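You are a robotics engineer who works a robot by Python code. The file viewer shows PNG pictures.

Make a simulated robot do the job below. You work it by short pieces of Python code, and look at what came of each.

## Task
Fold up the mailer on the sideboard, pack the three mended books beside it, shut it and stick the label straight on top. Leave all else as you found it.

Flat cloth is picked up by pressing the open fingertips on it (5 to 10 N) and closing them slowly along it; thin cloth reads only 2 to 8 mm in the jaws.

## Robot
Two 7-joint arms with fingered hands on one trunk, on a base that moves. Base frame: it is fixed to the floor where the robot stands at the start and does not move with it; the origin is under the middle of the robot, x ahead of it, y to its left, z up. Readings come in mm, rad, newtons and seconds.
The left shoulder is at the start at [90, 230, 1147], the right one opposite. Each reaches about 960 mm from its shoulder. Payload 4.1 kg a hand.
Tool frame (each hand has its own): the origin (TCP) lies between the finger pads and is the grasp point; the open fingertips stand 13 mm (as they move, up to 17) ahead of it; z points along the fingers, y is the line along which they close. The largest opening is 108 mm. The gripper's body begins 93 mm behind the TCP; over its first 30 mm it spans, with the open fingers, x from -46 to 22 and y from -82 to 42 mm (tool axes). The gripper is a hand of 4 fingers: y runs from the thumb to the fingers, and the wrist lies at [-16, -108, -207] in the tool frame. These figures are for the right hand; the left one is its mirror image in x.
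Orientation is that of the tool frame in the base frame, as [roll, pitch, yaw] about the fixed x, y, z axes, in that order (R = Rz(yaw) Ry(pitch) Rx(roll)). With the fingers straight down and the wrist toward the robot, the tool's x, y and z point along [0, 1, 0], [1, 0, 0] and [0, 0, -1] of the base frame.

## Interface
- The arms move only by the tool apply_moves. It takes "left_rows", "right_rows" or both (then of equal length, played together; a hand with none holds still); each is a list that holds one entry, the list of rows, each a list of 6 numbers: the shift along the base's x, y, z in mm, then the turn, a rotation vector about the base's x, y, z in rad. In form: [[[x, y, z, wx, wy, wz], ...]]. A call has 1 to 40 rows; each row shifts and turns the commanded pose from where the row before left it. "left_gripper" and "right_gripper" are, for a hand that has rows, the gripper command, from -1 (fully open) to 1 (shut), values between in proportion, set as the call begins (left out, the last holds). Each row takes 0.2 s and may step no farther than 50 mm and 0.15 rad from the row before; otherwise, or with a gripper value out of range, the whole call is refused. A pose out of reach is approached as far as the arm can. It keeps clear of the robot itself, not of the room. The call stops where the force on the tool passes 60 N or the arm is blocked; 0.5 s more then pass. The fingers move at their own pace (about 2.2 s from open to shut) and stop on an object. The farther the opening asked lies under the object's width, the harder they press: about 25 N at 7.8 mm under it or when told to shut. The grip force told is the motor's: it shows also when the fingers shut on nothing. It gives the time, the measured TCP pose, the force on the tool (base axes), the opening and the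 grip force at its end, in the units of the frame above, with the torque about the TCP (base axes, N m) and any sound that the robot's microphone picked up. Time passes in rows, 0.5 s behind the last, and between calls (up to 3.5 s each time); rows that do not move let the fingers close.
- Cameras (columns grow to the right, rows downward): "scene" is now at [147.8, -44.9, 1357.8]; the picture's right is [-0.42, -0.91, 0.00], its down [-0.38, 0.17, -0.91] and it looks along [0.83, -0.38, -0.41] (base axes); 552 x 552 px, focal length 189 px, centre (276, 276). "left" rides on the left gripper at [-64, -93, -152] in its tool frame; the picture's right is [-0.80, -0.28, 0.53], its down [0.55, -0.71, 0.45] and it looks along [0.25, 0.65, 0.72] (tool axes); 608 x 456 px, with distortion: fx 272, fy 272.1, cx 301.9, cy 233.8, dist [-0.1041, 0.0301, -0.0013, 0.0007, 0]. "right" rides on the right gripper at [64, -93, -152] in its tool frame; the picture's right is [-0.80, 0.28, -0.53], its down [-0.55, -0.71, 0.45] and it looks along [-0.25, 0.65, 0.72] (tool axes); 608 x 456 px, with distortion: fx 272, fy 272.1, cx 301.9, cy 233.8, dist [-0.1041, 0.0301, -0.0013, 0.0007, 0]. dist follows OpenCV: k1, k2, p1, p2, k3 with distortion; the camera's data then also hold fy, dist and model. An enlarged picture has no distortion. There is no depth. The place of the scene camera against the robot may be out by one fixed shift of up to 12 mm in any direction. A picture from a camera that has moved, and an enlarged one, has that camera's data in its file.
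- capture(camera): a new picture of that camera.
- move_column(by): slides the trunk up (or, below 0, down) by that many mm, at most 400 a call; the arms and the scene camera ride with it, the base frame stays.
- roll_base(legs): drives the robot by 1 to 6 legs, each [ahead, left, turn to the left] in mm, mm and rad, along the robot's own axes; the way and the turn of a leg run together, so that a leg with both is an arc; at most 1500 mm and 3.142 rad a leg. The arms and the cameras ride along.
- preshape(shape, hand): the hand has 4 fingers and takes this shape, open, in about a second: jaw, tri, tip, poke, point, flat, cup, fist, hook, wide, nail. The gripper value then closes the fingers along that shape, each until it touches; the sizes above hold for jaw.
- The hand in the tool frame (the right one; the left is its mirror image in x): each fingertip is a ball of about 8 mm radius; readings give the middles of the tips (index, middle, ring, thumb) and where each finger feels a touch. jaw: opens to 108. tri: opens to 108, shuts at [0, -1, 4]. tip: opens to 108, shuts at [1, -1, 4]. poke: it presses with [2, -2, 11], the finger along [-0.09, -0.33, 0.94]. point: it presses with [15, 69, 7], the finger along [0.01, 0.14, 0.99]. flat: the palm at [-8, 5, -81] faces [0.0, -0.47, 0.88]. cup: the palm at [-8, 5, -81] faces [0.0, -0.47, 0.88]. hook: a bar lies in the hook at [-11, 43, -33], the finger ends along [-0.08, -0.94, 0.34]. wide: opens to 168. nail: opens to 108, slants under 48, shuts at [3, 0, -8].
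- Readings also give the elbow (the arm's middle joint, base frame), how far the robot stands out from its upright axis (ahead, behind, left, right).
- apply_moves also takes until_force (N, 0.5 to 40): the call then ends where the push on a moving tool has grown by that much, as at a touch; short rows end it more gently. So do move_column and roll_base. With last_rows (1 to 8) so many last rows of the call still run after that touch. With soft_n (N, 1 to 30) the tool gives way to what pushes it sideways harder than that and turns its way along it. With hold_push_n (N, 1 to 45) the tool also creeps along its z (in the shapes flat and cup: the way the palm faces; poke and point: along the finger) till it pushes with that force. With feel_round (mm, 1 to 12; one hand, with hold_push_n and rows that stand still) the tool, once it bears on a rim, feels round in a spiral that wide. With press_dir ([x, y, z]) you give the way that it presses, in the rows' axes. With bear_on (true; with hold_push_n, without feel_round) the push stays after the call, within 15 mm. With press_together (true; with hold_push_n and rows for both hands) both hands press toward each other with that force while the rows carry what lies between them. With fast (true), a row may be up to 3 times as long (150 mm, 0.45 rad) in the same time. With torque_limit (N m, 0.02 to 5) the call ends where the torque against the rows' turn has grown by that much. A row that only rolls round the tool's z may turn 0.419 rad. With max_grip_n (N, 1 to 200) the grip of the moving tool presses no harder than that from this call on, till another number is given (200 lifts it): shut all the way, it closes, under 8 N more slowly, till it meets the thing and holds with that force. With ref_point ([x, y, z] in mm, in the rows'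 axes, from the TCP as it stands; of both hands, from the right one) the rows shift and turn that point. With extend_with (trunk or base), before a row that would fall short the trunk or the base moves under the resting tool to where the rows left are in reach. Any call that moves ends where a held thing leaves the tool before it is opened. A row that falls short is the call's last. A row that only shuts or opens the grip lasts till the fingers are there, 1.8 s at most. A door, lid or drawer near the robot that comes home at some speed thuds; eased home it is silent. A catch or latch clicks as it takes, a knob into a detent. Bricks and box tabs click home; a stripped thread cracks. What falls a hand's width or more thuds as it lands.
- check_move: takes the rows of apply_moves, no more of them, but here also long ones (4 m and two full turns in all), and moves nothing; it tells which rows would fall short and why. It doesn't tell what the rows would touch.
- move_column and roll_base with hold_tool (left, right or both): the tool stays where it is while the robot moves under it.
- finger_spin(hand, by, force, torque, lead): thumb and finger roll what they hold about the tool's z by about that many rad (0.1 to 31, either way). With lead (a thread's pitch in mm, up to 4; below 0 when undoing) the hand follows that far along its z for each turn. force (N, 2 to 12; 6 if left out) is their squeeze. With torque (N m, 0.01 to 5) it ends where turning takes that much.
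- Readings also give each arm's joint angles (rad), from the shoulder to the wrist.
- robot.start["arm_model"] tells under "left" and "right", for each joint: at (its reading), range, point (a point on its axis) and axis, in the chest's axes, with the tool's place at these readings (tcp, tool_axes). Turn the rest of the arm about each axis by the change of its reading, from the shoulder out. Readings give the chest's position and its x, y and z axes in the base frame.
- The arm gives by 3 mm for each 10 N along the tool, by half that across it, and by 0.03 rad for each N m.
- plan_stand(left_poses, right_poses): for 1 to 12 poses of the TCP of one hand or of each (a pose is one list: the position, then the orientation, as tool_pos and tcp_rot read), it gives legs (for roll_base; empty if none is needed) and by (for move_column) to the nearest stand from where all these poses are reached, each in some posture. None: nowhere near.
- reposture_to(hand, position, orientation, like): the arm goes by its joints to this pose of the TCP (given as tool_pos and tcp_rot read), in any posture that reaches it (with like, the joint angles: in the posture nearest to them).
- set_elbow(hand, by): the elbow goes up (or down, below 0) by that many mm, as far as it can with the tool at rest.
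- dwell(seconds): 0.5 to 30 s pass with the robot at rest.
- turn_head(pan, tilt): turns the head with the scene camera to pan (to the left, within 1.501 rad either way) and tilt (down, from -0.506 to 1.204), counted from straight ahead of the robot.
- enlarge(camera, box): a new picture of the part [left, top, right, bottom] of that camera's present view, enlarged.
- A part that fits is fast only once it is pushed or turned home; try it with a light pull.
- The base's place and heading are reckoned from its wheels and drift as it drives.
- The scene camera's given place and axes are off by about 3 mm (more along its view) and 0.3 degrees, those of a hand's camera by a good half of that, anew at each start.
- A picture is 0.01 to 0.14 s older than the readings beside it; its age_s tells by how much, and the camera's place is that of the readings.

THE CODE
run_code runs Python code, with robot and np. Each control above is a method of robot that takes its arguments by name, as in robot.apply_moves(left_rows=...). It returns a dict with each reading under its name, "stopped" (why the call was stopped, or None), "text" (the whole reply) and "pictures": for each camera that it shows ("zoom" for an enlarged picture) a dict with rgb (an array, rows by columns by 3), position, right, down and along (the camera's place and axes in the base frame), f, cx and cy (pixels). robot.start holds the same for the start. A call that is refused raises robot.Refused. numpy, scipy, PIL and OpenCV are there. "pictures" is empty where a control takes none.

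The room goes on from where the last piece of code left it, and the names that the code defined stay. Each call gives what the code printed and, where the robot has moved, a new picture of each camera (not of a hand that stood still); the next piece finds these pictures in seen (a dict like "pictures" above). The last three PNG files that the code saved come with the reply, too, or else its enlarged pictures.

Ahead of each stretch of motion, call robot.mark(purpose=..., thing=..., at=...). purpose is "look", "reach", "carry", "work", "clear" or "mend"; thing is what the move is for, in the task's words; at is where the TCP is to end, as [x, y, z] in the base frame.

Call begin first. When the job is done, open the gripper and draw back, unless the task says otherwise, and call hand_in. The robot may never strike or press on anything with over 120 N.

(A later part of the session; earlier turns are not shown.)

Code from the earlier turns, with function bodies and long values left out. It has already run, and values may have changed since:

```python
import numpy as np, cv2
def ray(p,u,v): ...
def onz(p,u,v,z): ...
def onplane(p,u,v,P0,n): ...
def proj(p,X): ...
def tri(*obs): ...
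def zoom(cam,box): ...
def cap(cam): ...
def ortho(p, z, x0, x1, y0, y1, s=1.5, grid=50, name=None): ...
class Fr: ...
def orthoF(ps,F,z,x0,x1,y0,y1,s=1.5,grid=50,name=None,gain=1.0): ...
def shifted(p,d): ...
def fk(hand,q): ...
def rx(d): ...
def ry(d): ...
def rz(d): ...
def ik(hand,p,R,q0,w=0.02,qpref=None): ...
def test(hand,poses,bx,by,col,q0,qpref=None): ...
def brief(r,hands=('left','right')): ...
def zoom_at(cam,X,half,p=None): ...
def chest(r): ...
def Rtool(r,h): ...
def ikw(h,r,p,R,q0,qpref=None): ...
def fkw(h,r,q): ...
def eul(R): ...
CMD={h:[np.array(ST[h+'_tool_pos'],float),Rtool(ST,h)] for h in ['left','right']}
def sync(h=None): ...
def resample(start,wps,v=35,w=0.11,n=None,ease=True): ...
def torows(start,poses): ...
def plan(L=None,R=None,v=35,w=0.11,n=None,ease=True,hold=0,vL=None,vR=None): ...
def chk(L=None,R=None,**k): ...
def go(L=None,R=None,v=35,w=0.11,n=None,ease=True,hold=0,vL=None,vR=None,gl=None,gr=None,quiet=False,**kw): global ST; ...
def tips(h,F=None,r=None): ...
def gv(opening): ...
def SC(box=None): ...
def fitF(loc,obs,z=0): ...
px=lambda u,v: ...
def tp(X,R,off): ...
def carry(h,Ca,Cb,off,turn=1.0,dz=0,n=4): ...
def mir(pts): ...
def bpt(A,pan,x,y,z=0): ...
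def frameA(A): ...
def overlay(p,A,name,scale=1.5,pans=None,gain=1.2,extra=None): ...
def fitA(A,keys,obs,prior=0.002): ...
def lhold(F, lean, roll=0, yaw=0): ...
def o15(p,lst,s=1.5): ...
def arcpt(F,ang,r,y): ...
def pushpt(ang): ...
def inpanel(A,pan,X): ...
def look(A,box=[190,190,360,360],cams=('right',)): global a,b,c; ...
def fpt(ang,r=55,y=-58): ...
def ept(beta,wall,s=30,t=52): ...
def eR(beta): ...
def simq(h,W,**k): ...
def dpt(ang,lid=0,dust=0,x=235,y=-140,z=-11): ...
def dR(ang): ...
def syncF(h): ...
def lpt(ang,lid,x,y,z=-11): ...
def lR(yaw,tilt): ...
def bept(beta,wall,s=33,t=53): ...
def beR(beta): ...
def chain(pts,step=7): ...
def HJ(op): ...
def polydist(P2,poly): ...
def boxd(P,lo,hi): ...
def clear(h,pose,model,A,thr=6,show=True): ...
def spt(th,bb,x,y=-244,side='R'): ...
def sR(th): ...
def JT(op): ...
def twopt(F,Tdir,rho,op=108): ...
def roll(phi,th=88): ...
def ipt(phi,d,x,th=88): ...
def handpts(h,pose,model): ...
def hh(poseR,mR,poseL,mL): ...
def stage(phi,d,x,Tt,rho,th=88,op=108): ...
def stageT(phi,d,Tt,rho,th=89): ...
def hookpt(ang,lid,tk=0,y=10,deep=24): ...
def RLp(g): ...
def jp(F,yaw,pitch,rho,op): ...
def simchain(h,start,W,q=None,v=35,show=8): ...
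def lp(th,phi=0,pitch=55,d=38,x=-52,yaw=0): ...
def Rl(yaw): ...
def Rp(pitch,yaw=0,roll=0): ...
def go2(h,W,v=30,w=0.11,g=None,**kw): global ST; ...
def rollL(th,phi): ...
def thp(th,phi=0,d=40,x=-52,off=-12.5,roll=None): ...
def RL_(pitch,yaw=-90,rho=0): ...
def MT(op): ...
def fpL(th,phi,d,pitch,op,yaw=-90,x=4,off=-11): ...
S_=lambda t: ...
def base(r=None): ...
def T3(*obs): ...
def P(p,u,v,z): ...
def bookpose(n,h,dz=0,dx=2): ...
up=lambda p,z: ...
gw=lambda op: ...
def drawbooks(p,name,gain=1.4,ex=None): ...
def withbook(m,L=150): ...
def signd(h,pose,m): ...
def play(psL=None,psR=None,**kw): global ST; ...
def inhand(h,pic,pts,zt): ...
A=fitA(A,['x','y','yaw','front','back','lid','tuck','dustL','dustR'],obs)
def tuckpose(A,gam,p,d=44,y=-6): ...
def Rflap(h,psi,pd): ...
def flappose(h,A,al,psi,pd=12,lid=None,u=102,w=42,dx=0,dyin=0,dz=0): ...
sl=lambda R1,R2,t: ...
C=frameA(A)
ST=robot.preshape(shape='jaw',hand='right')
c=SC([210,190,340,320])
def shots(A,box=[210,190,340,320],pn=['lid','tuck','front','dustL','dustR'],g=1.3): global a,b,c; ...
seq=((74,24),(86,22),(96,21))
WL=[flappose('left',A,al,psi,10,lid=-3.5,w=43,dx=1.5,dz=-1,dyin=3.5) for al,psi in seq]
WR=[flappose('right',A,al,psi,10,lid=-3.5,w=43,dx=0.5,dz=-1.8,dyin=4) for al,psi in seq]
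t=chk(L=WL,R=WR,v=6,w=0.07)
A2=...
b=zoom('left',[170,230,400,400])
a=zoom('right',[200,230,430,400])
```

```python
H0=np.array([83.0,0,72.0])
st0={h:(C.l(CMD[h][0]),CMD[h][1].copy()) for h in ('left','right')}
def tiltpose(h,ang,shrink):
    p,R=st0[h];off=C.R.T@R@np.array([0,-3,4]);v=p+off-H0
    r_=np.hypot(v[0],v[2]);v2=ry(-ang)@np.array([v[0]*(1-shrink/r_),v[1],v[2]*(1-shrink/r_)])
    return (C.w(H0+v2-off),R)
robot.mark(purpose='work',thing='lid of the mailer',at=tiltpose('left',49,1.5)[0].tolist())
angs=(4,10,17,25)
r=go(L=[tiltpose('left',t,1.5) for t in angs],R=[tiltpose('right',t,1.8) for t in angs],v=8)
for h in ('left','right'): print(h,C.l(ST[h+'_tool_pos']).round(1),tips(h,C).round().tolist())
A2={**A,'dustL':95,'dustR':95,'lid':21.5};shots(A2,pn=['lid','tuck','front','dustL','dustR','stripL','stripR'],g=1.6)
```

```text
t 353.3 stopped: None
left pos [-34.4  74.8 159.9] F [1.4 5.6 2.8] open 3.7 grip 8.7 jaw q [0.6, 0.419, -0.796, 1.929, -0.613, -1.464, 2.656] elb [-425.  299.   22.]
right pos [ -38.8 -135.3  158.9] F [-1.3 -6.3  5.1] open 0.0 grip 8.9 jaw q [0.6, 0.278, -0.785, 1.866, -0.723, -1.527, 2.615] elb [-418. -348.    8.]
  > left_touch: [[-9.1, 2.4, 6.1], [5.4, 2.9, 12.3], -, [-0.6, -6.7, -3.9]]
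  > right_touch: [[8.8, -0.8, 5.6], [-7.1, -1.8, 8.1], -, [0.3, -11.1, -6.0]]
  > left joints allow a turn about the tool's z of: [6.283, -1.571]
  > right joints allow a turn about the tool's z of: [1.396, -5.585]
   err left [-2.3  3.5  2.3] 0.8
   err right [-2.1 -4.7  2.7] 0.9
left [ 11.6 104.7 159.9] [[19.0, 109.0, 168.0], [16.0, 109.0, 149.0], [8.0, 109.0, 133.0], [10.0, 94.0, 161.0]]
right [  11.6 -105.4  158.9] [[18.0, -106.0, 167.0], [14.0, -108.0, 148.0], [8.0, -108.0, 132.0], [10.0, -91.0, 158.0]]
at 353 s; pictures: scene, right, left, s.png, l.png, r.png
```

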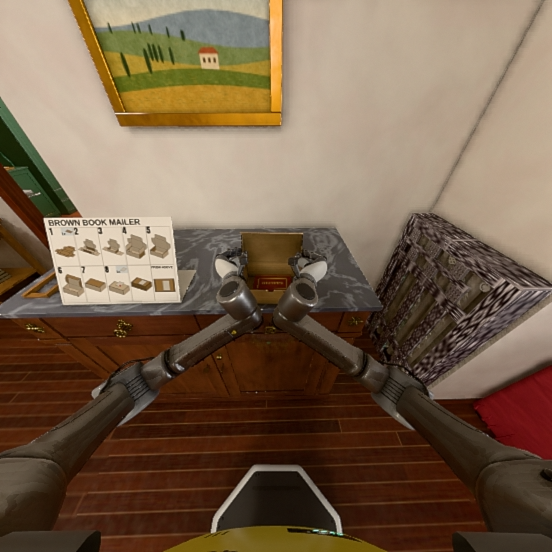

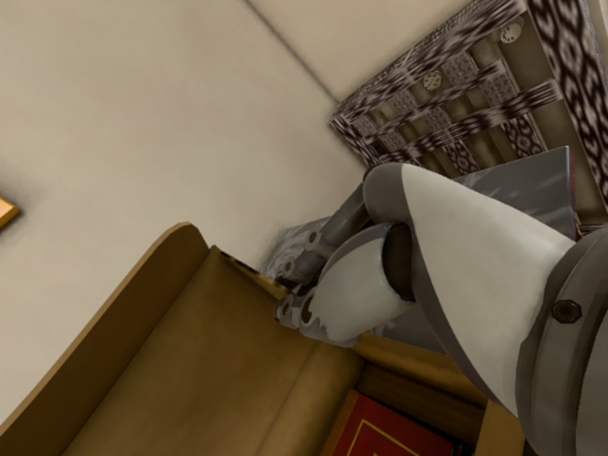

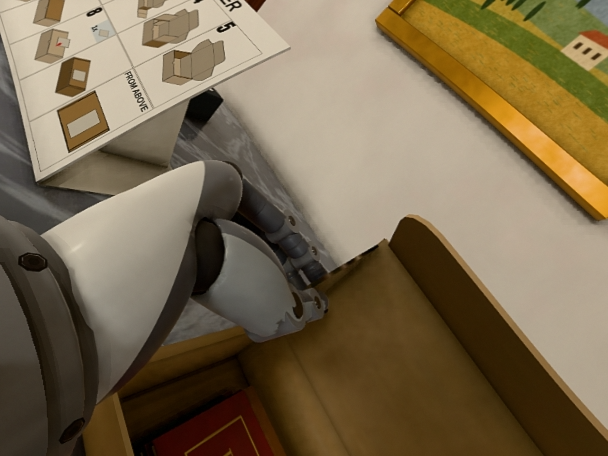

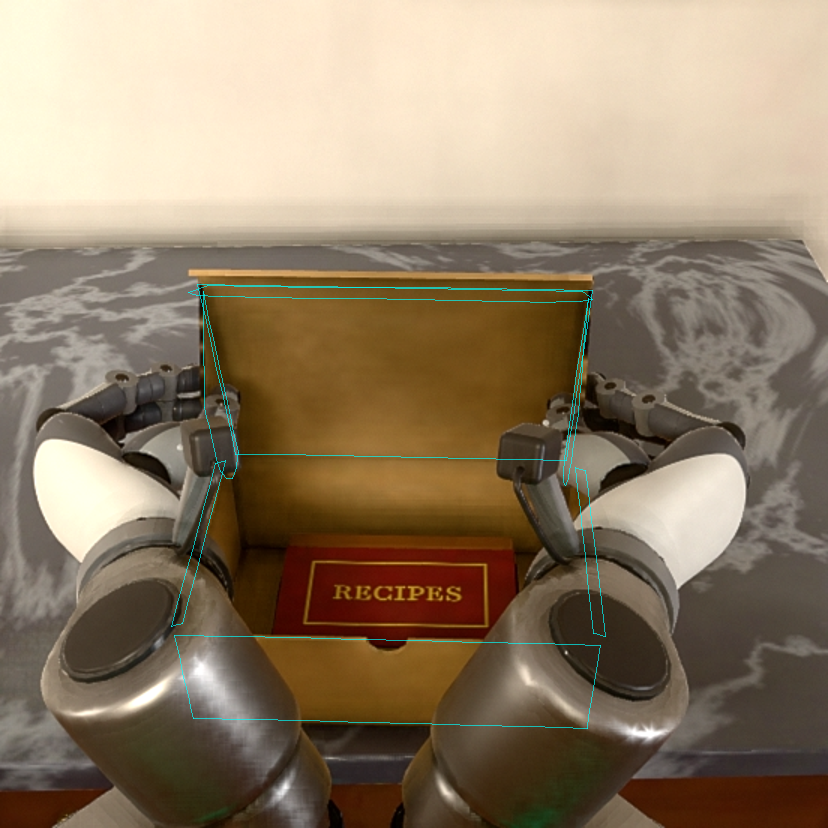

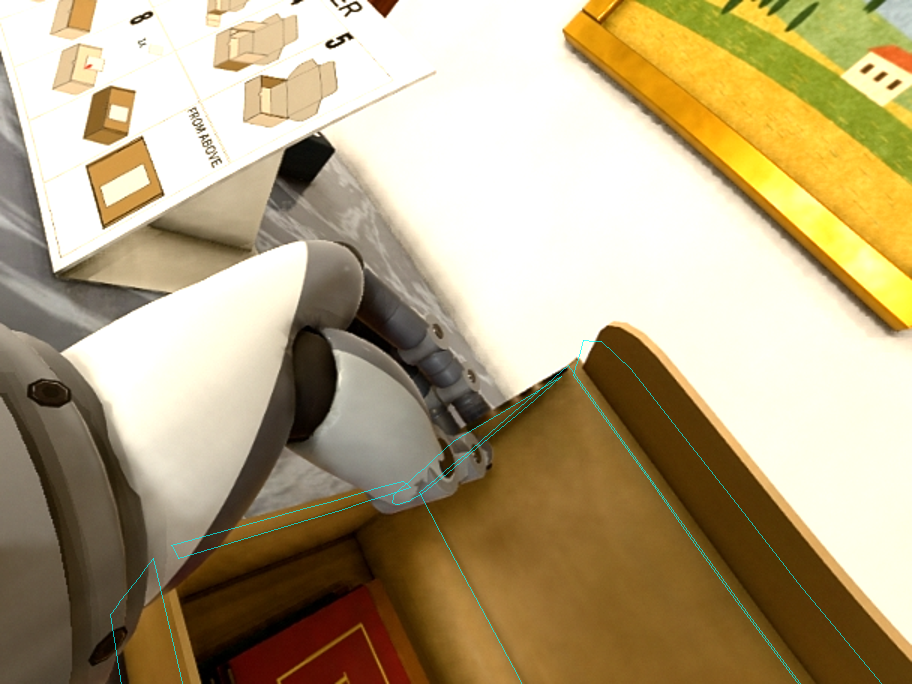

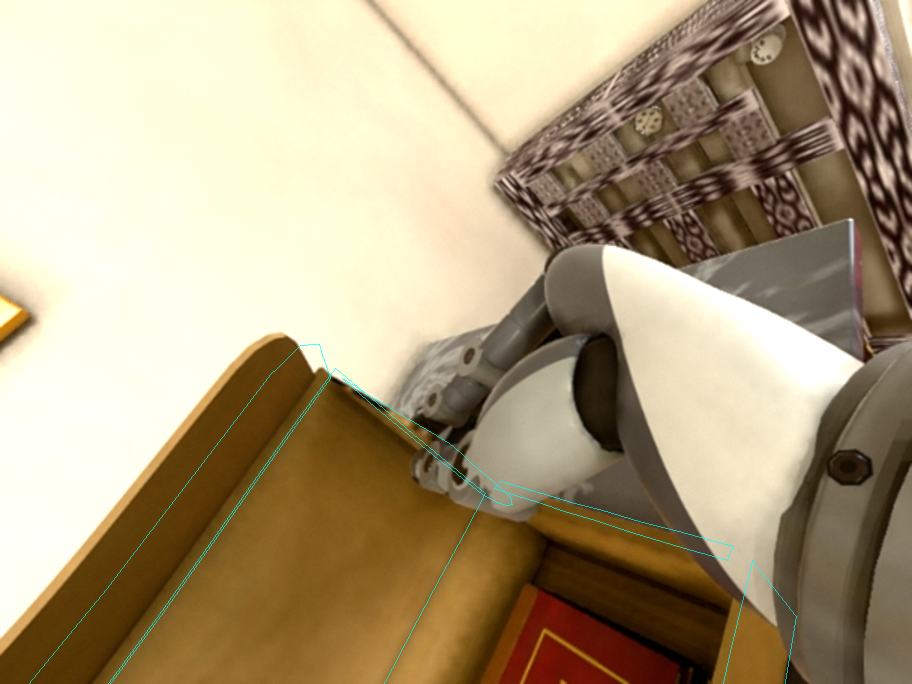

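```python
angs=(33,42,50)
WL=[tiltpose('left',t,1.2) for t in angs];WR=[tiltpose('right',t,1.2) for t in angs]
t=chk(L=WL,R=WR,v=8)
if 'every row' in t:
    r=go(L=WL,R=WR,v=8)
    for h in ('left','right'): print(h,C.l(ST[h+'_tool_pos']).round(1),tips(h,C).round().tolist())
    A['tuck']=43
    A2={**A,'dustL':95,'dustR':95,'lid':45};shots(A2,pn=['lid','tuck','front','dustL','dustR','stripL','stripR'],g=1.6)
```

```text
7 rows; every row is in reach
left fingertips at the last pose, as now bent (base frame): [[636.0, -173.0, 1144.0], [633.0, -174.0, 1125.0], [624.0, -176.0, 1109.0], [631.0, -191.0, 1136.0]]
right fingertips at the last pose, as now bent (base frame): [[696.0, -373.0, 1143.0], [693.0, -375.0, 1125.0], [687.0, -378.0, 1109.0], [684.0, -361.0, 1135.0]]
t 355.2 stopped: None
left pos [-64.5  74.5 123.7] F [-0.4  4.6  1.2] open 3.9 grip 8.5 jaw q [0.482, 0.393, -0.803, 1.955, -0.717, -1.424, 2.663] elb [-465.  296.   -7.]
right pos [ -66.8 -133.2  123.7] F [-0.7 -6.   2.7] open 0.0 grip 9.6 jaw q [0.517, 0.284, -0.843, 1.892, -0.792, -1.527, 2.663] elb [-447. -355.  -14.]
  > left_touch: [[-10.0, 1.9, 6.4], [7.0, 1.1, 10.4], -, [-0.1, -7.7, -3.3]]
  > right_touch: [[9.8, -1.2, 6.1], [-9.5, -4.3, 5.8], -, [-0.1, -11.5, -4.7]]
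  > left joints allow a turn about the tool's z of: [6.283, -1.571]
  > right joints allow a turn about the tool's z of: [1.222, -6.283]
   err left [-2.5  2.6  2. ] 0.9
   err right [-0.6 -3.3  3.2] 0.7
left [-18.5 103.8 123.7] [[-11.0, 109.0, 132.0], [-14.0, 108.0, 113.0], [-22.0, 108.0, 97.0], [-21.0, 92.0, 125.0]]
right [ -16.5 -104.   123.7] [[-10.0, -105.0, 132.0], [-14.0, -106.0, 113.0], [-20.0, -107.0, 97.0], [-18.0, -89.0, 123.0]]
at 355 s; pictures: scene, right, left, s.png, l.png, r.png
```

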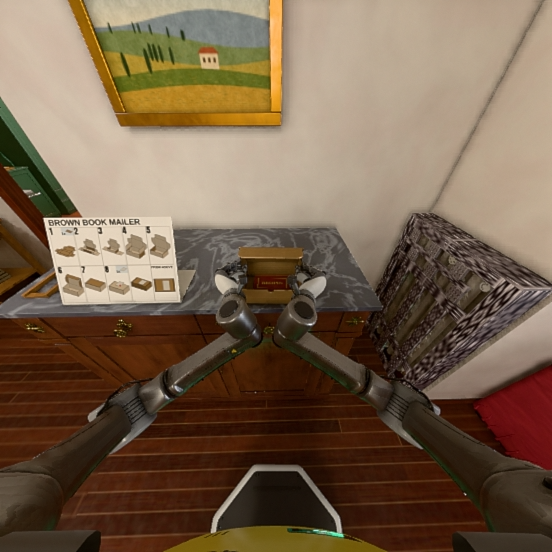

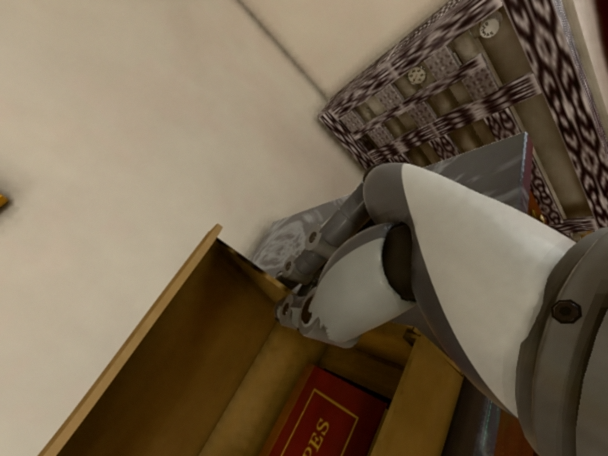

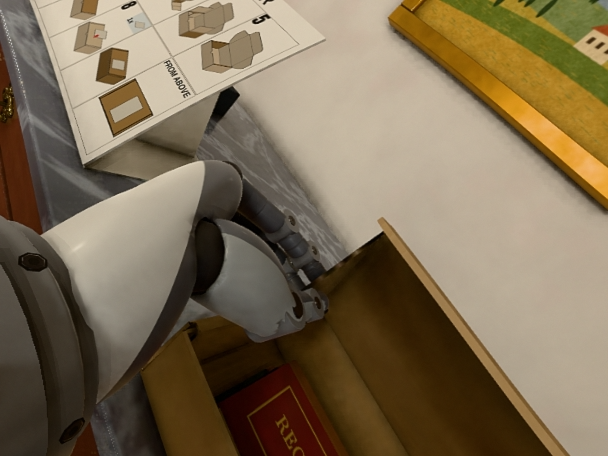

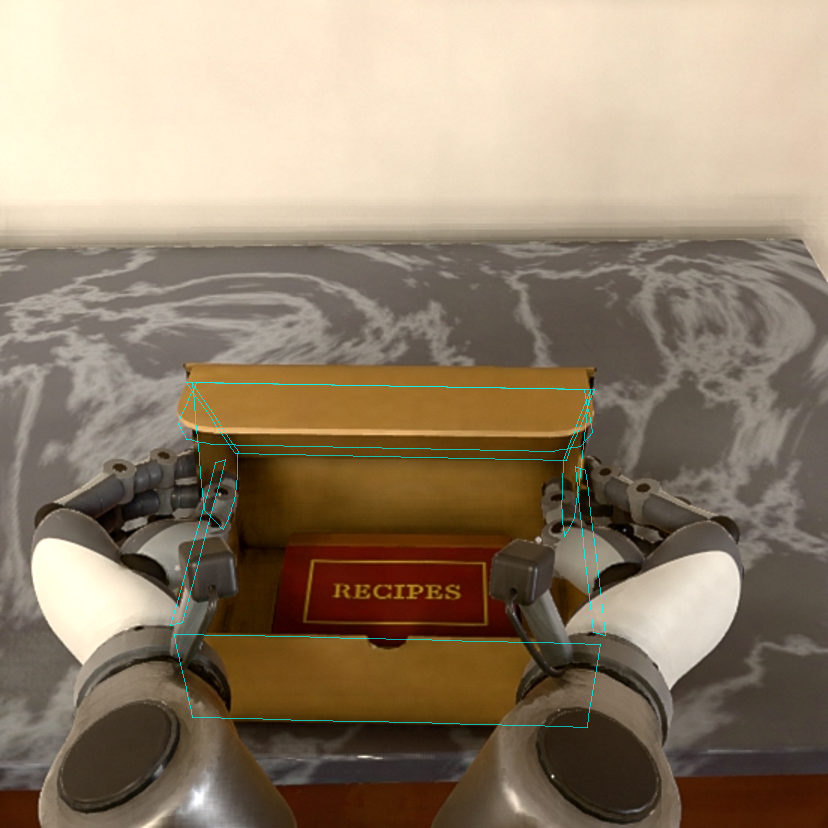

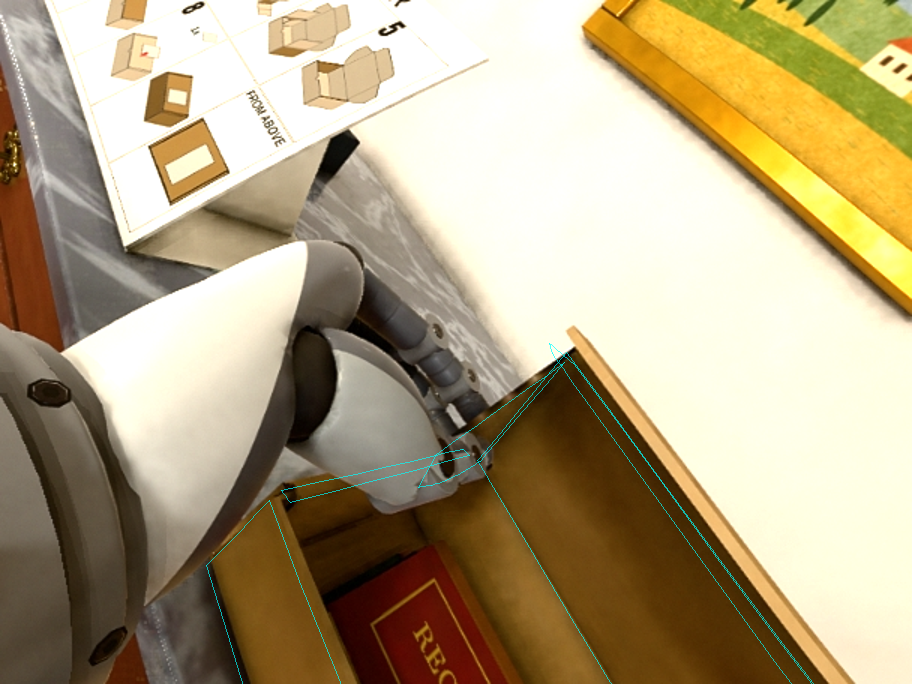

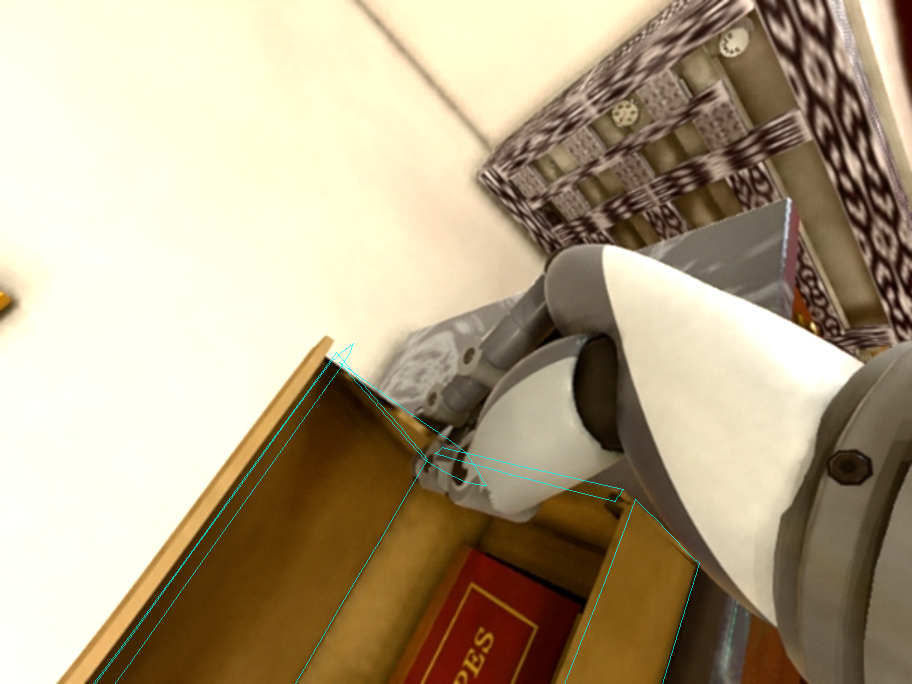

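```python
obs=o15(c,[(185,364,'lid',(298,105,-3)),(597,368,'lid',(298,-105,-3)),(388,650,'front',(-139,0)),(207,433,'tuck',(365,80,-1.5)),(563,436,'tuck',(365,-80,-1.5))])
cz=SC([232,255,310,333]);overlay(cz,A2,'s.png',pans=[],gain=1.7)
bz=zoom('left',[150,250,400,437]);overlay(bz,A2,'l.png',pans=[],gain=2.2)
az=zoom('right',[230,250,480,437]);overlay(az,A2,'r.png',pans=[],gain=2.2)
```

```text
at 355 s; pictures: s.png, l.png, r.png
```

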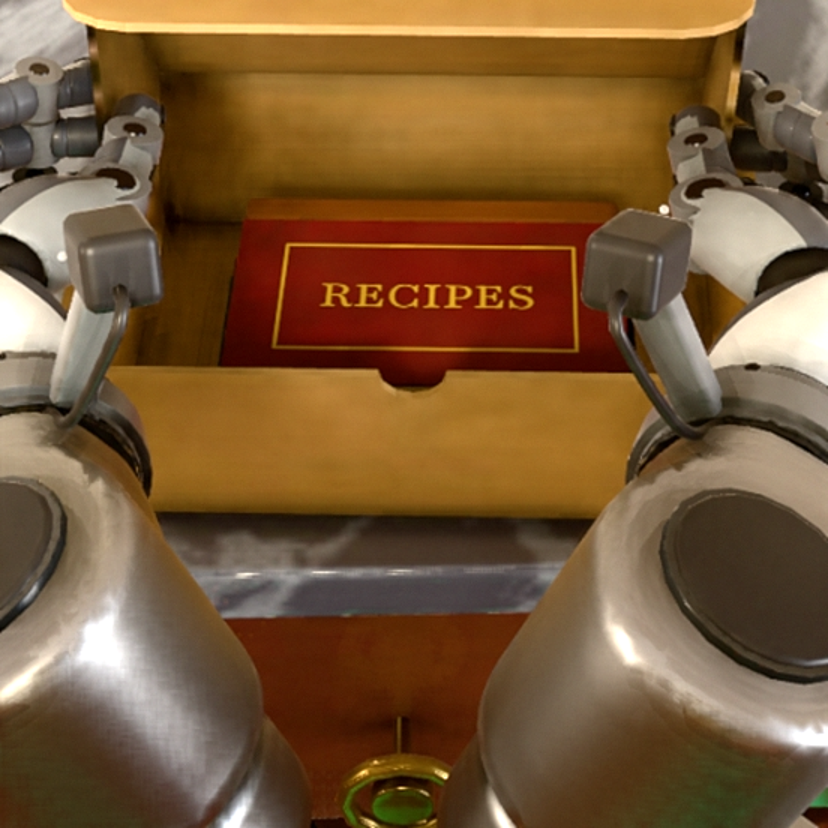

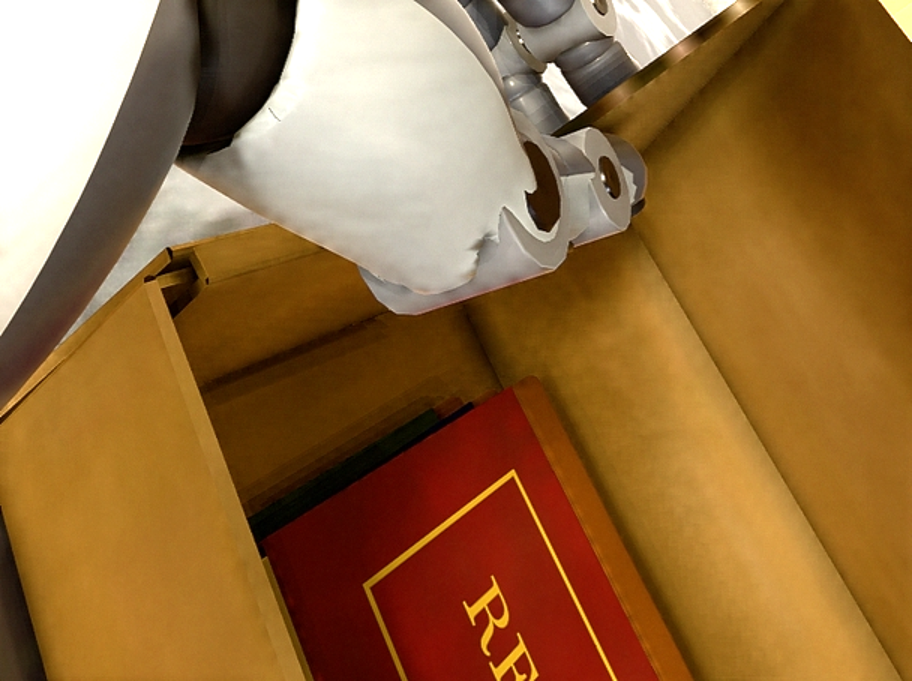

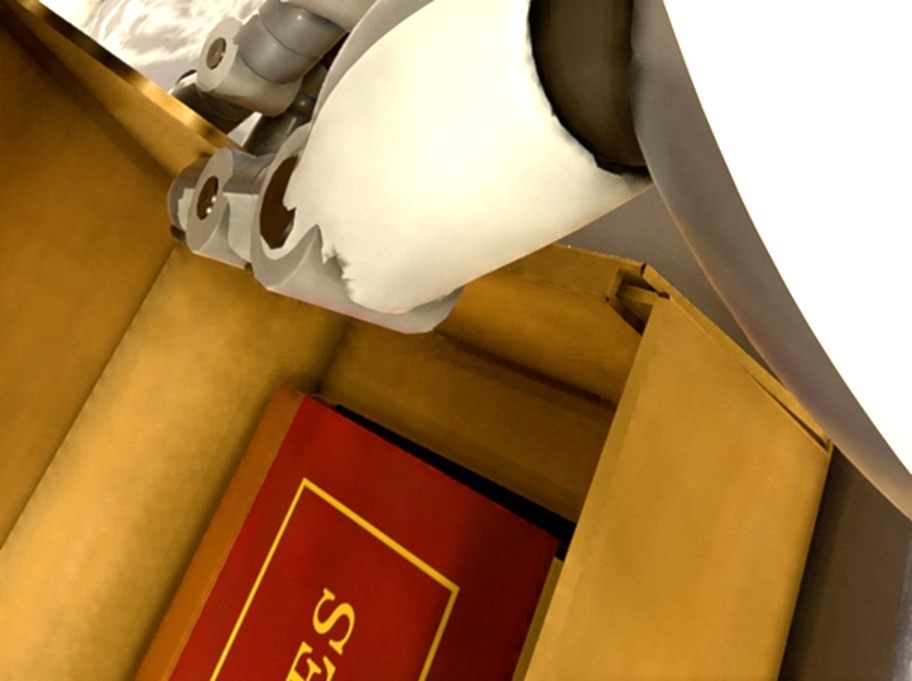

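```python
obs+=o15(bz,[(146,283,'front',(-150,113,-3)),(2,415,'front',(-77,113,-3))])+o15(az,[(660,297,'front',(-150,-113,-3)),(832,447,'front',(-77,-113,-3))])
A=fitA({**A,'lid':42,'dustL':94,'dustR':96},['x','y','yaw','lid','tuck','front'],obs)
C=frameA(A)
def wedge(A,beta,gam,df,dt,y=0):
    a={**A,'lid':180-A['back']-beta,'tuck':gam}
    F=C.l(bpt(a,'lid',298-df,y,-10.5));Th=C.l(bpt(a,'tuck',298+dt,y,-11))
    d=F-Th;p=np.degrees(np.arctan2(d[2],d[0]));op=np.hypot(d[0],d[2])-16.8
    R=Rp(p);X=C.w((F+Th)/2+[0,4,0])
    return tp(X,R,[0,0,3.7]),round(p,1),round(op,1),a
print('beta now',180-A['back']-A['lid'])
for args in ((50,43,35,57),(50,60,35,59),(40,65,37,59),(31,71,39,59),(30,85,38,48),(30,97,38,38),(20,97,38,38)):
    ps_,p,op,a_=wedge(A,*args);print(args,C.l(ps_[0]).round(),p,op,'E',C.l(bpt(a_,'lid',298,0,-1.5)).round(),'tip',C.l(bpt(a_,'tuck',365,0,-3)).round(),end=' ');clear('right',ps_,HJ(op),{**a_,'dustL':90,'dustR':90},thr=6)
print(C.l(bpt(A,'front',-150,0,0)),C.l(bpt(A,'lid',151,0,-1.5)))
```

```text
{'x': -41.9, 'y': -29.1, 'yaw': -1.5, 'lid': 43.6, 'tuck': 46.3, 'front': 84.2} res [1.8 2.8 2.9 3.  5.9 0.1 5.3 2.1 1.1]
beta now 51.6
(50, 43, 35, 57) [-22.   4. 186.] -23.8 75.9 E [-11.   0. 185.] tip [-77.  -0. 194.] [-22.   4. 186.] [('index', 'lid', -1), ('middle', 'lid', -1), ('ring', 'lid', 3), ('thumb', 'tuck', -1)]
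(50, 60, 35, 59) [-25.   4. 177.] -12.7 74.6 E [-11.   0. 185.] tip [-77.   0. 175.] [-25.   4. 177.] [('index', 'lid', -1), ('middle', 'lid', -1), ('ring', 'lid', 2), ('thumb', 'tuck', -1)]
(40, 65, 37, 59) [-41.   4. 154.] -0.4 74.8 E [-29.  -0. 167.] tip [-90.   0. 140.] [-41.   4. 154.] [('index', 'lid', -1), ('middle', 'lid', -1), ('ring', 'lid', 2), ('thumb', 'tuck', -1)]
(31, 71, 39, 59) [-50.   4. 130.] 11.6 74.4 E [-42.  -0. 148.] tip [-95.  -0. 106.] [-50.   4. 130.] [('index', 'lid', -1), ('middle', 'lid', -1), ('ring', 'lid', 2), ('thumb', 'tuck', -1)]
(30, 85, 38, 48) [-44.   4. 127.] 17.3 59.4 E [-44.  -0. 146.] tip [-83.  -0.  92.] [-44.   4. 127.] [('index', 'lid', -1), ('middle', 'lid', -1), ('ring', 'lid', 2), ('thumb', 'tuck', -1)]
(30, 97, 38, 38) [-38.   4. 128.] 18.2 47.4 E [-44.  -0. 146.] tip [-71.  -0.  85.] [-38.   4. 128.] [('index', 'lid', -1), ('middle', 'lid', -1), ('ring', 'lid', 2), ('thumb', 'tuck', -2)]
(20, 97, 38, 38) [-46.   4. 106.] 28.2 47.4 E [-54.  -0. 122.] tip [-71.  -0.  58.] [-46.   4. 106.] [('index', 'lid', -1), ('middle', 'lid', -1), ('ring', 'lid', 2), ('thumb', 'tuck', -2)]
[-82.9  -0.   71.3] [83.7  0.  72.2]
at 355 s; pictures: none, as the robot has not moved
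```

```python
Aold={**A,'x':-48.2,'y':-29.6,'yaw':-1.2,'front':85.1,'lid':41.5,'tuck':46}
obs2=o15(c,[(185,364,'lid',(298,105,-3)),(597,368,'lid',(298,-105,-3))])+o15(cz,[(379,369,'front',(-150,14,-1.5)),(446,371,'front',(-150,-14,-1.5))])+o15(bz,[(146,283,'front',(-150,113,-3)),(168,250,'outL',(-77,190,-3))])+o15(az,[(660,297,'front',(-150,-113,-3)),(832,447,'front',(-77,-113,-3)),(645,264,'outR',(-77,-190,-3))])
An=fitA(Aold,['x','y','yaw','lid','front'],obs2)
pn=['lid','tuck','front','stripL','stripR','back']
overlay(c,An,'s.png',pans=pn,gain=1.5);overlay(bz,An,'l.png',pans=pn,gain=2.2);overlay(az,An,'r.png',pans=pn,gain=2.2)
```

```text
{'x': -44.2, 'y': -28.9, 'yaw': -1.1, 'lid': 42.9, 'front': 86.1} res [1.3 2.4 4.6 2.4 0.7 0.5 2.  0.6 2.4]
at 355 s; pictures: s.png, l.png, r.png
```

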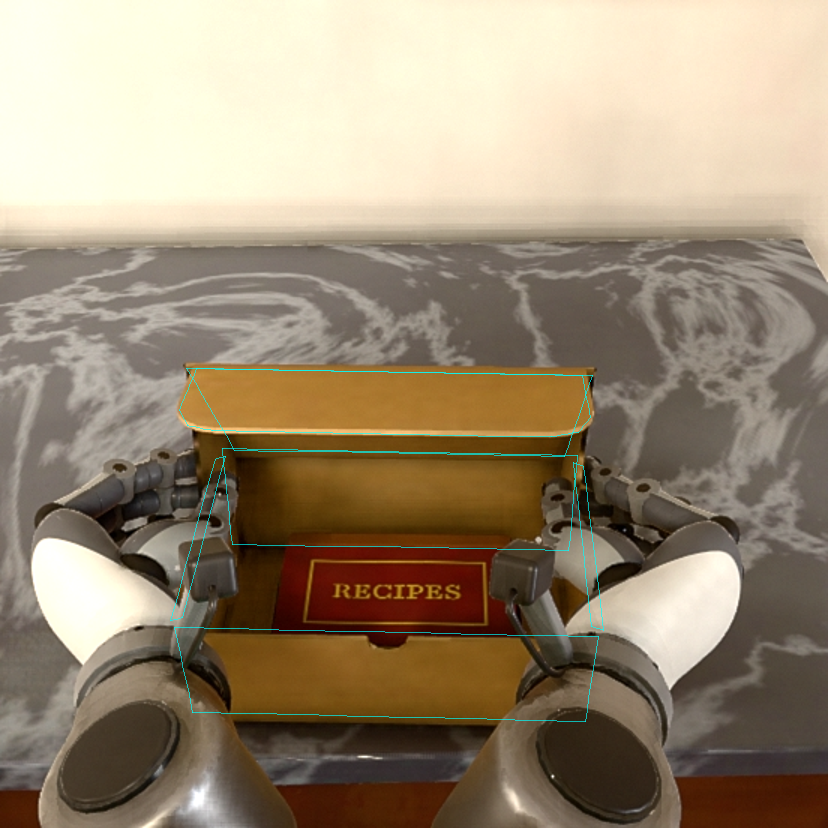

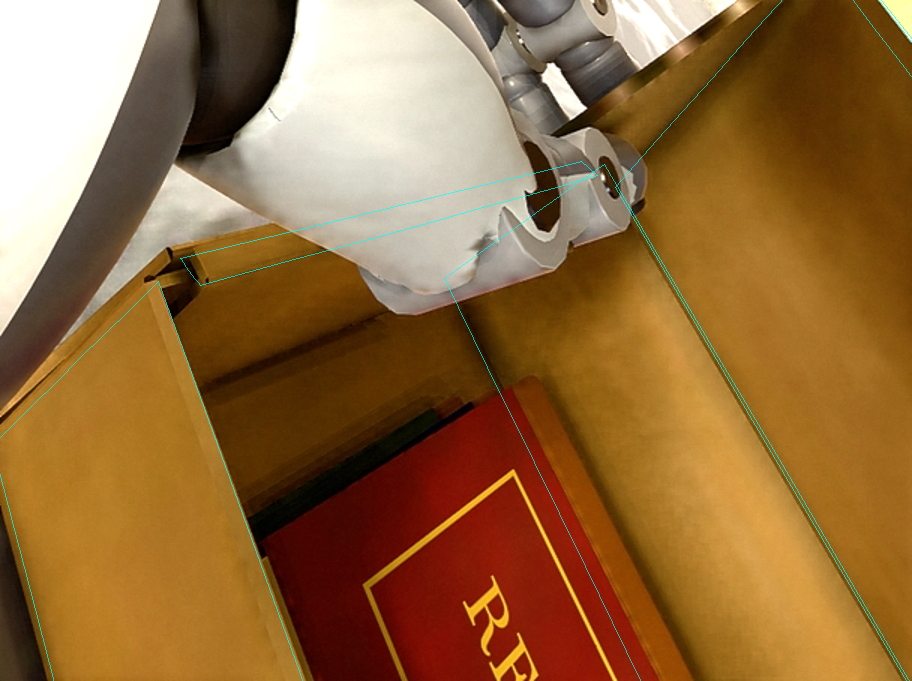

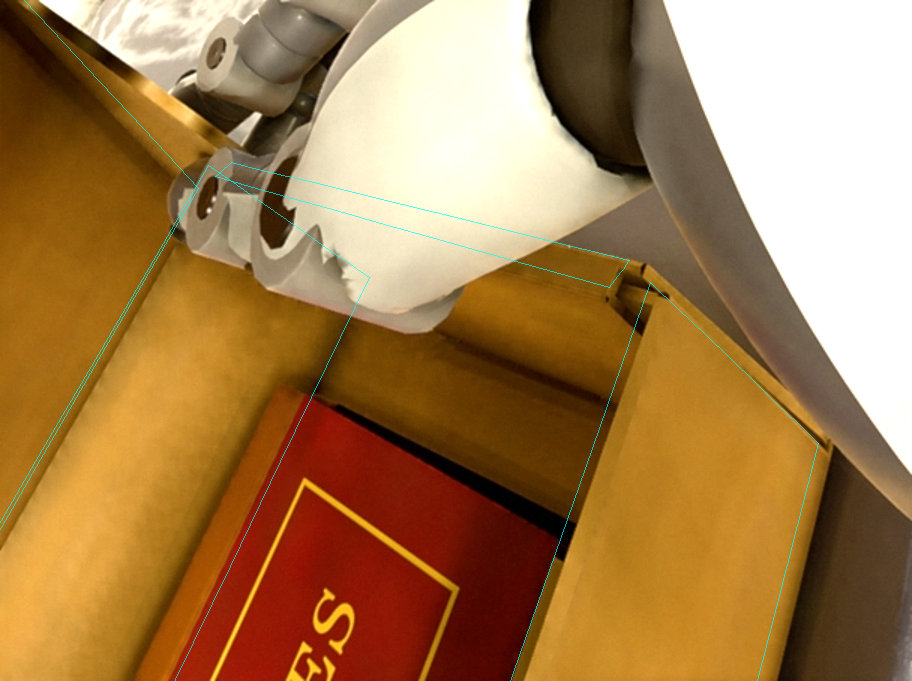

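```python
A={**An,'x':-46.3,'y':-29.3,'yaw':-0.8,'lid':42.5,'front':85.5};C=frameA(A)
st0={h:(C.l(CMD[h][0]),CMD[h][1].copy()) for h in ('left','right')}
pL=tiltpose('left',4,0.3);pR=tiltpose('right',4,0.3)
pL=(pL[0]+C.R@[0,4.5,0],pL[1]);pR=(pR[0]+C.R@[0,-7,0],pR[1])
r=go(L=[pL],R=[pR],n=3)
for h in ('left','right'): print(h,C.l(ST[h+'_tool_pos']).round(1),tips(h,C).round().tolist())
A['lid']=46.5;A['dustL']=90;A['dustR']=90
P0=wedge(A,180-A['back']-A['lid'],60,35,59);print(C.l(P0[0][0]),P0[1:3])
R1=CMD['right'][1];p1=CMD['right'][0]
Rn=P0[0][1]
WR=[(p1-48*R1[:,2],R1),(C.w([-75,-165,150]),sl(R1,Rn,0.15)),(C.w([-65,-170,205]),sl(R1,Rn,0.45)),(C.w([-45,-100,235]),sl(R1,Rn,0.8)),(P0[0][0]-38*Rn[:,2]+C.R@[0,-10,0],Rn),(P0[0][0]-20*Rn[:,2],Rn)]
ps=resample(CMD['right'],WR,28,0.12)
for i,p in enumerate(ps):
    op=min(75,10*(i+1));o=clear('right',p,HJ(op),A,thr=14,show=False);print(i,C.l(p[0]).round(),o,hh(p,HJ(op),CMD['left'],HJ(3)))
chk(R=WR,v=28,w=0.12);simchain('right',CMD['right'],WR,show=6);
```

```text
t 356.3 stopped: None
left pos [-65.9  79.1 116.6] F [-2.   3.   2.4] open 5.3 grip 8.7 jaw q [0.463, 0.403, -0.805, 1.955, -0.724, -1.405, 2.677] elb [-475.  299.   -8.]
right pos [ -70.7 -141.3  116.7] F [-1.1 -3.3  0.9] open 0.0 grip 9.3 jaw q [0.501, 0.312, -0.85, 1.906, -0.785, -1.518, 2.674] elb [-453. -366.  -10.]
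  > left_touch: [[-9.0, 1.1, 6.1], [7.0, 0.5, 8.9], -, [-0.2, -6.4, -1.4]]
  > right_touch: [[9.0, -3.5, 5.4], [-8.5, -2.9, 5.2], -, [-0.5, -7.9, -0.1]]
  > left joints allow a turn about the tool's z of: [6.283, -1.571]
  > right joints allow a turn about the tool's z of: [1.222, -6.283]
   err left [-1.1  2.6  1.9] 0.7
   err right [-1.5 -4.3  3.4] 0.4
left [-21.1 108.1 116.6] [[-15.0, 112.0, 125.0], [-17.0, 112.0, 106.0], [-24.0, 113.0, 90.0], [-24.0, 96.0, 117.0]]
right [ -22.8 -112.3  116.7] [[-17.0, -112.0, 125.0], [-20.0, -114.0, 107.0], [-27.0, -115.0, 90.0], [-24.0, -98.0, 117.0]]
[-27.5   4.  175. ] (np.float64(-11.4), np.float64(74.6))
0 [ -34. -113.  116.] [('index', 'dustR', 8), ('middle', 'dustR', 10), ('ring', 'outR', 10), ('ring', 'stripR', 10), ('ring', 'inR', 12), ('thumb', 'dustR', -5)] 55.0
1 [ -59. -122.  120.] [('thumb', 'dustR', 11)] 68.0
2 [ -69. -137.  130.] [] 97.0
3 [ -72. -154.  142.] [] 131.0
4 [ -74. -165.  154.] [] 160.0
5 [ -72. -166.  165.] [] 179.0
6 [ -70. -167.  177.] [] 187.0
7 [ -68. -168.  188.] [] 190.0
8 [ -66. -170.  200.] [] 196.0
9 [ -63. -163.  208.] [] 195.0
10 [ -60. -151.  213.] [] 188.0
11 [ -56. -139.  218.] [] 181.0
12 [ -52. -126.  224.] [] 174.0
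13 [ -49. -114.  229.] [] 168.0
14 [ -45. -101.  235.] [] 162.0
15 [-39. -77. 229.] [] 148.0
16 [-32. -51. 223.] [] 134.0
17 [-25. -25. 217.] [] 123.0
18 [-21.  -3. 206.] [] 103.0
19 [-24.   4. 195.] [('thumb', 'tuck', 4)] 90.0
20 rows; every row is in reach
right fingertips at the last pose, as now bent (base frame): [[652.0, -266.0, 1205.0], [659.0, -284.0, 1206.0], [663.0, -301.0, 1209.0], [641.0, -279.0, 1209.0]]
[0.48, 0.32, -0.86, 1.94, -0.79, -1.53, 2.67] 0.0 elb [-408. -347.  -16.] wr [-268.  -85.  136.]
[0.46, 0.48, -0.82, 2.23, -0.57, -1.59, 2.4] 0.0 elb [-414. -408.    2.] wr [-303. -153.  188.]
[0.58, 0.62, -0.72, 2.36, -0.17, -1.68, 2.15] 0.0 elb [-375. -448.   54.] wr [-287. -195.  258.]
[0.74, 0.72, -0.61, 2.38, 0.26, -1.76, 1.93] 0.0 elb [-335. -468.  116.] wr [-257. -217.  330.]
[0.94, 0.71, -0.61, 2.27, 0.57, -1.84, 1.74] 0.0 elb [-288. -445.  170.] wr [-214. -190.  384.]
[1.13, 0.65, -0.64, 2.09, 0.82, -1.91, 1.54] 0.0 elb [-250. -406.  222.] wr [-164. -149.  430.]
[1.31, 0.49, -0.77, 1.77, 0.94, -1.91, 1.33] 0.0 elb [-219. -324.  262.] wr [-103.  -54.  437.]
[1.35, 0.41, -0.84, 1.66, 0.95, -1.89, 1.27] 0.0 elb [-215. -290.  263.] wr [-88. -12. 419.]
at 356 s; pictures: scene, right, left
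```

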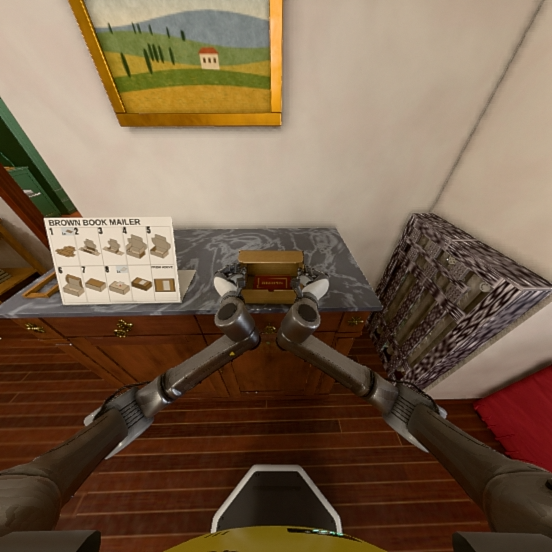

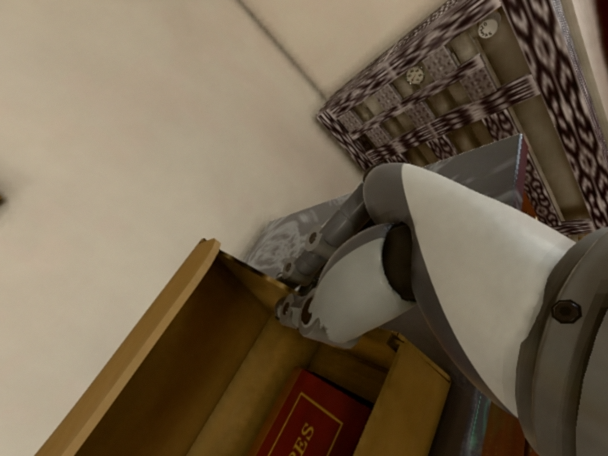

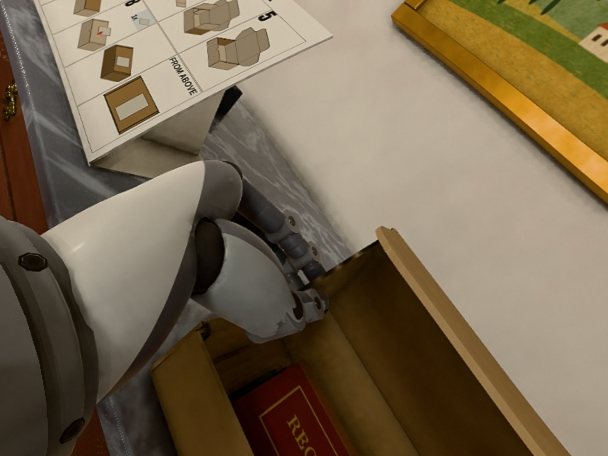

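```python
robot.mark(purpose='reach',thing='lid and tuck flap of the mailer',at=P0[0][0].tolist())
p1=np.array(ST['right_tool_pos'])
WR=[(p1-50*R1[:,2],R1),(C.w([-75,-165,150]),sl(R1,Rn,0.15)),(C.w([-65,-170,205]),sl(R1,Rn,0.45)),(C.w([-45,-100,235]),sl(R1,Rn,0.8)),(P0[0][0]-44*Rn[:,2]+C.R@[0,-12,0],Rn),(P0[0][0]-27*Rn[:,2],Rn)]
psR=[(p1,R1),(p1,R1)]+resample((p1,R1),WR,[20,28,28,28,28,16],0.12)
l1=(CMD['left'][0]+C.R@[0,3,0],CMD['left'][1])
psL=[l1]*len(psR)
r=play(psL=psL,psR=psR,right_gripper=gv(75))
for h in ('left','right'): print(h,C.l(ST[h+'_tool_pos']).round(1),tips(h,C).round().tolist())
shots(A,box=[220,210,330,320],pn=['lid','tuck','front','dustR','stripR'],g=1.6)
```

```text
t 362.2 stopped: None
left pos [-65.8  80.1 115.4] F [-1.   3.   3.4] open 5.1 grip 9.1 jaw q [0.459, 0.407, -0.801, 1.96, -0.721, -1.401, 2.672] elb [-471.  305.   -8.]
right pos [-68.5 -26.3 203.6] F [ 0.6  0.5 -0.1] open 75.1 grip 0.1 jaw q [1.457, 0.51, -0.984, 1.686, 1.1, -1.772, 1.361] elb [-263. -340.  313.]
  > left_touch: [[-9.9, 0.3, 4.6], [8.5, -0.2, 7.0], -, [0.6, -5.6, 0.8]]
  > left joints allow a turn about the tool's z of: [6.283, -1.571]
  > right joints allow a turn about the tool's z of: [1.571, -2.269]
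left [-21.  109.1 115.4] [[-15.0, 112.0, 123.0], [-18.0, 112.0, 105.0], [-24.0, 114.0, 89.0], [-24.0, 97.0, 116.0]]
right [-22.2   2.7 203.6] [[22.0, 11.0, 191.0], [21.0, -7.0, 191.0], [23.0, -25.0, 194.0], [-68.0, -3.0, 209.0]]
at 362 s; pictures: scene, right, s.png, l.png, r.png
```

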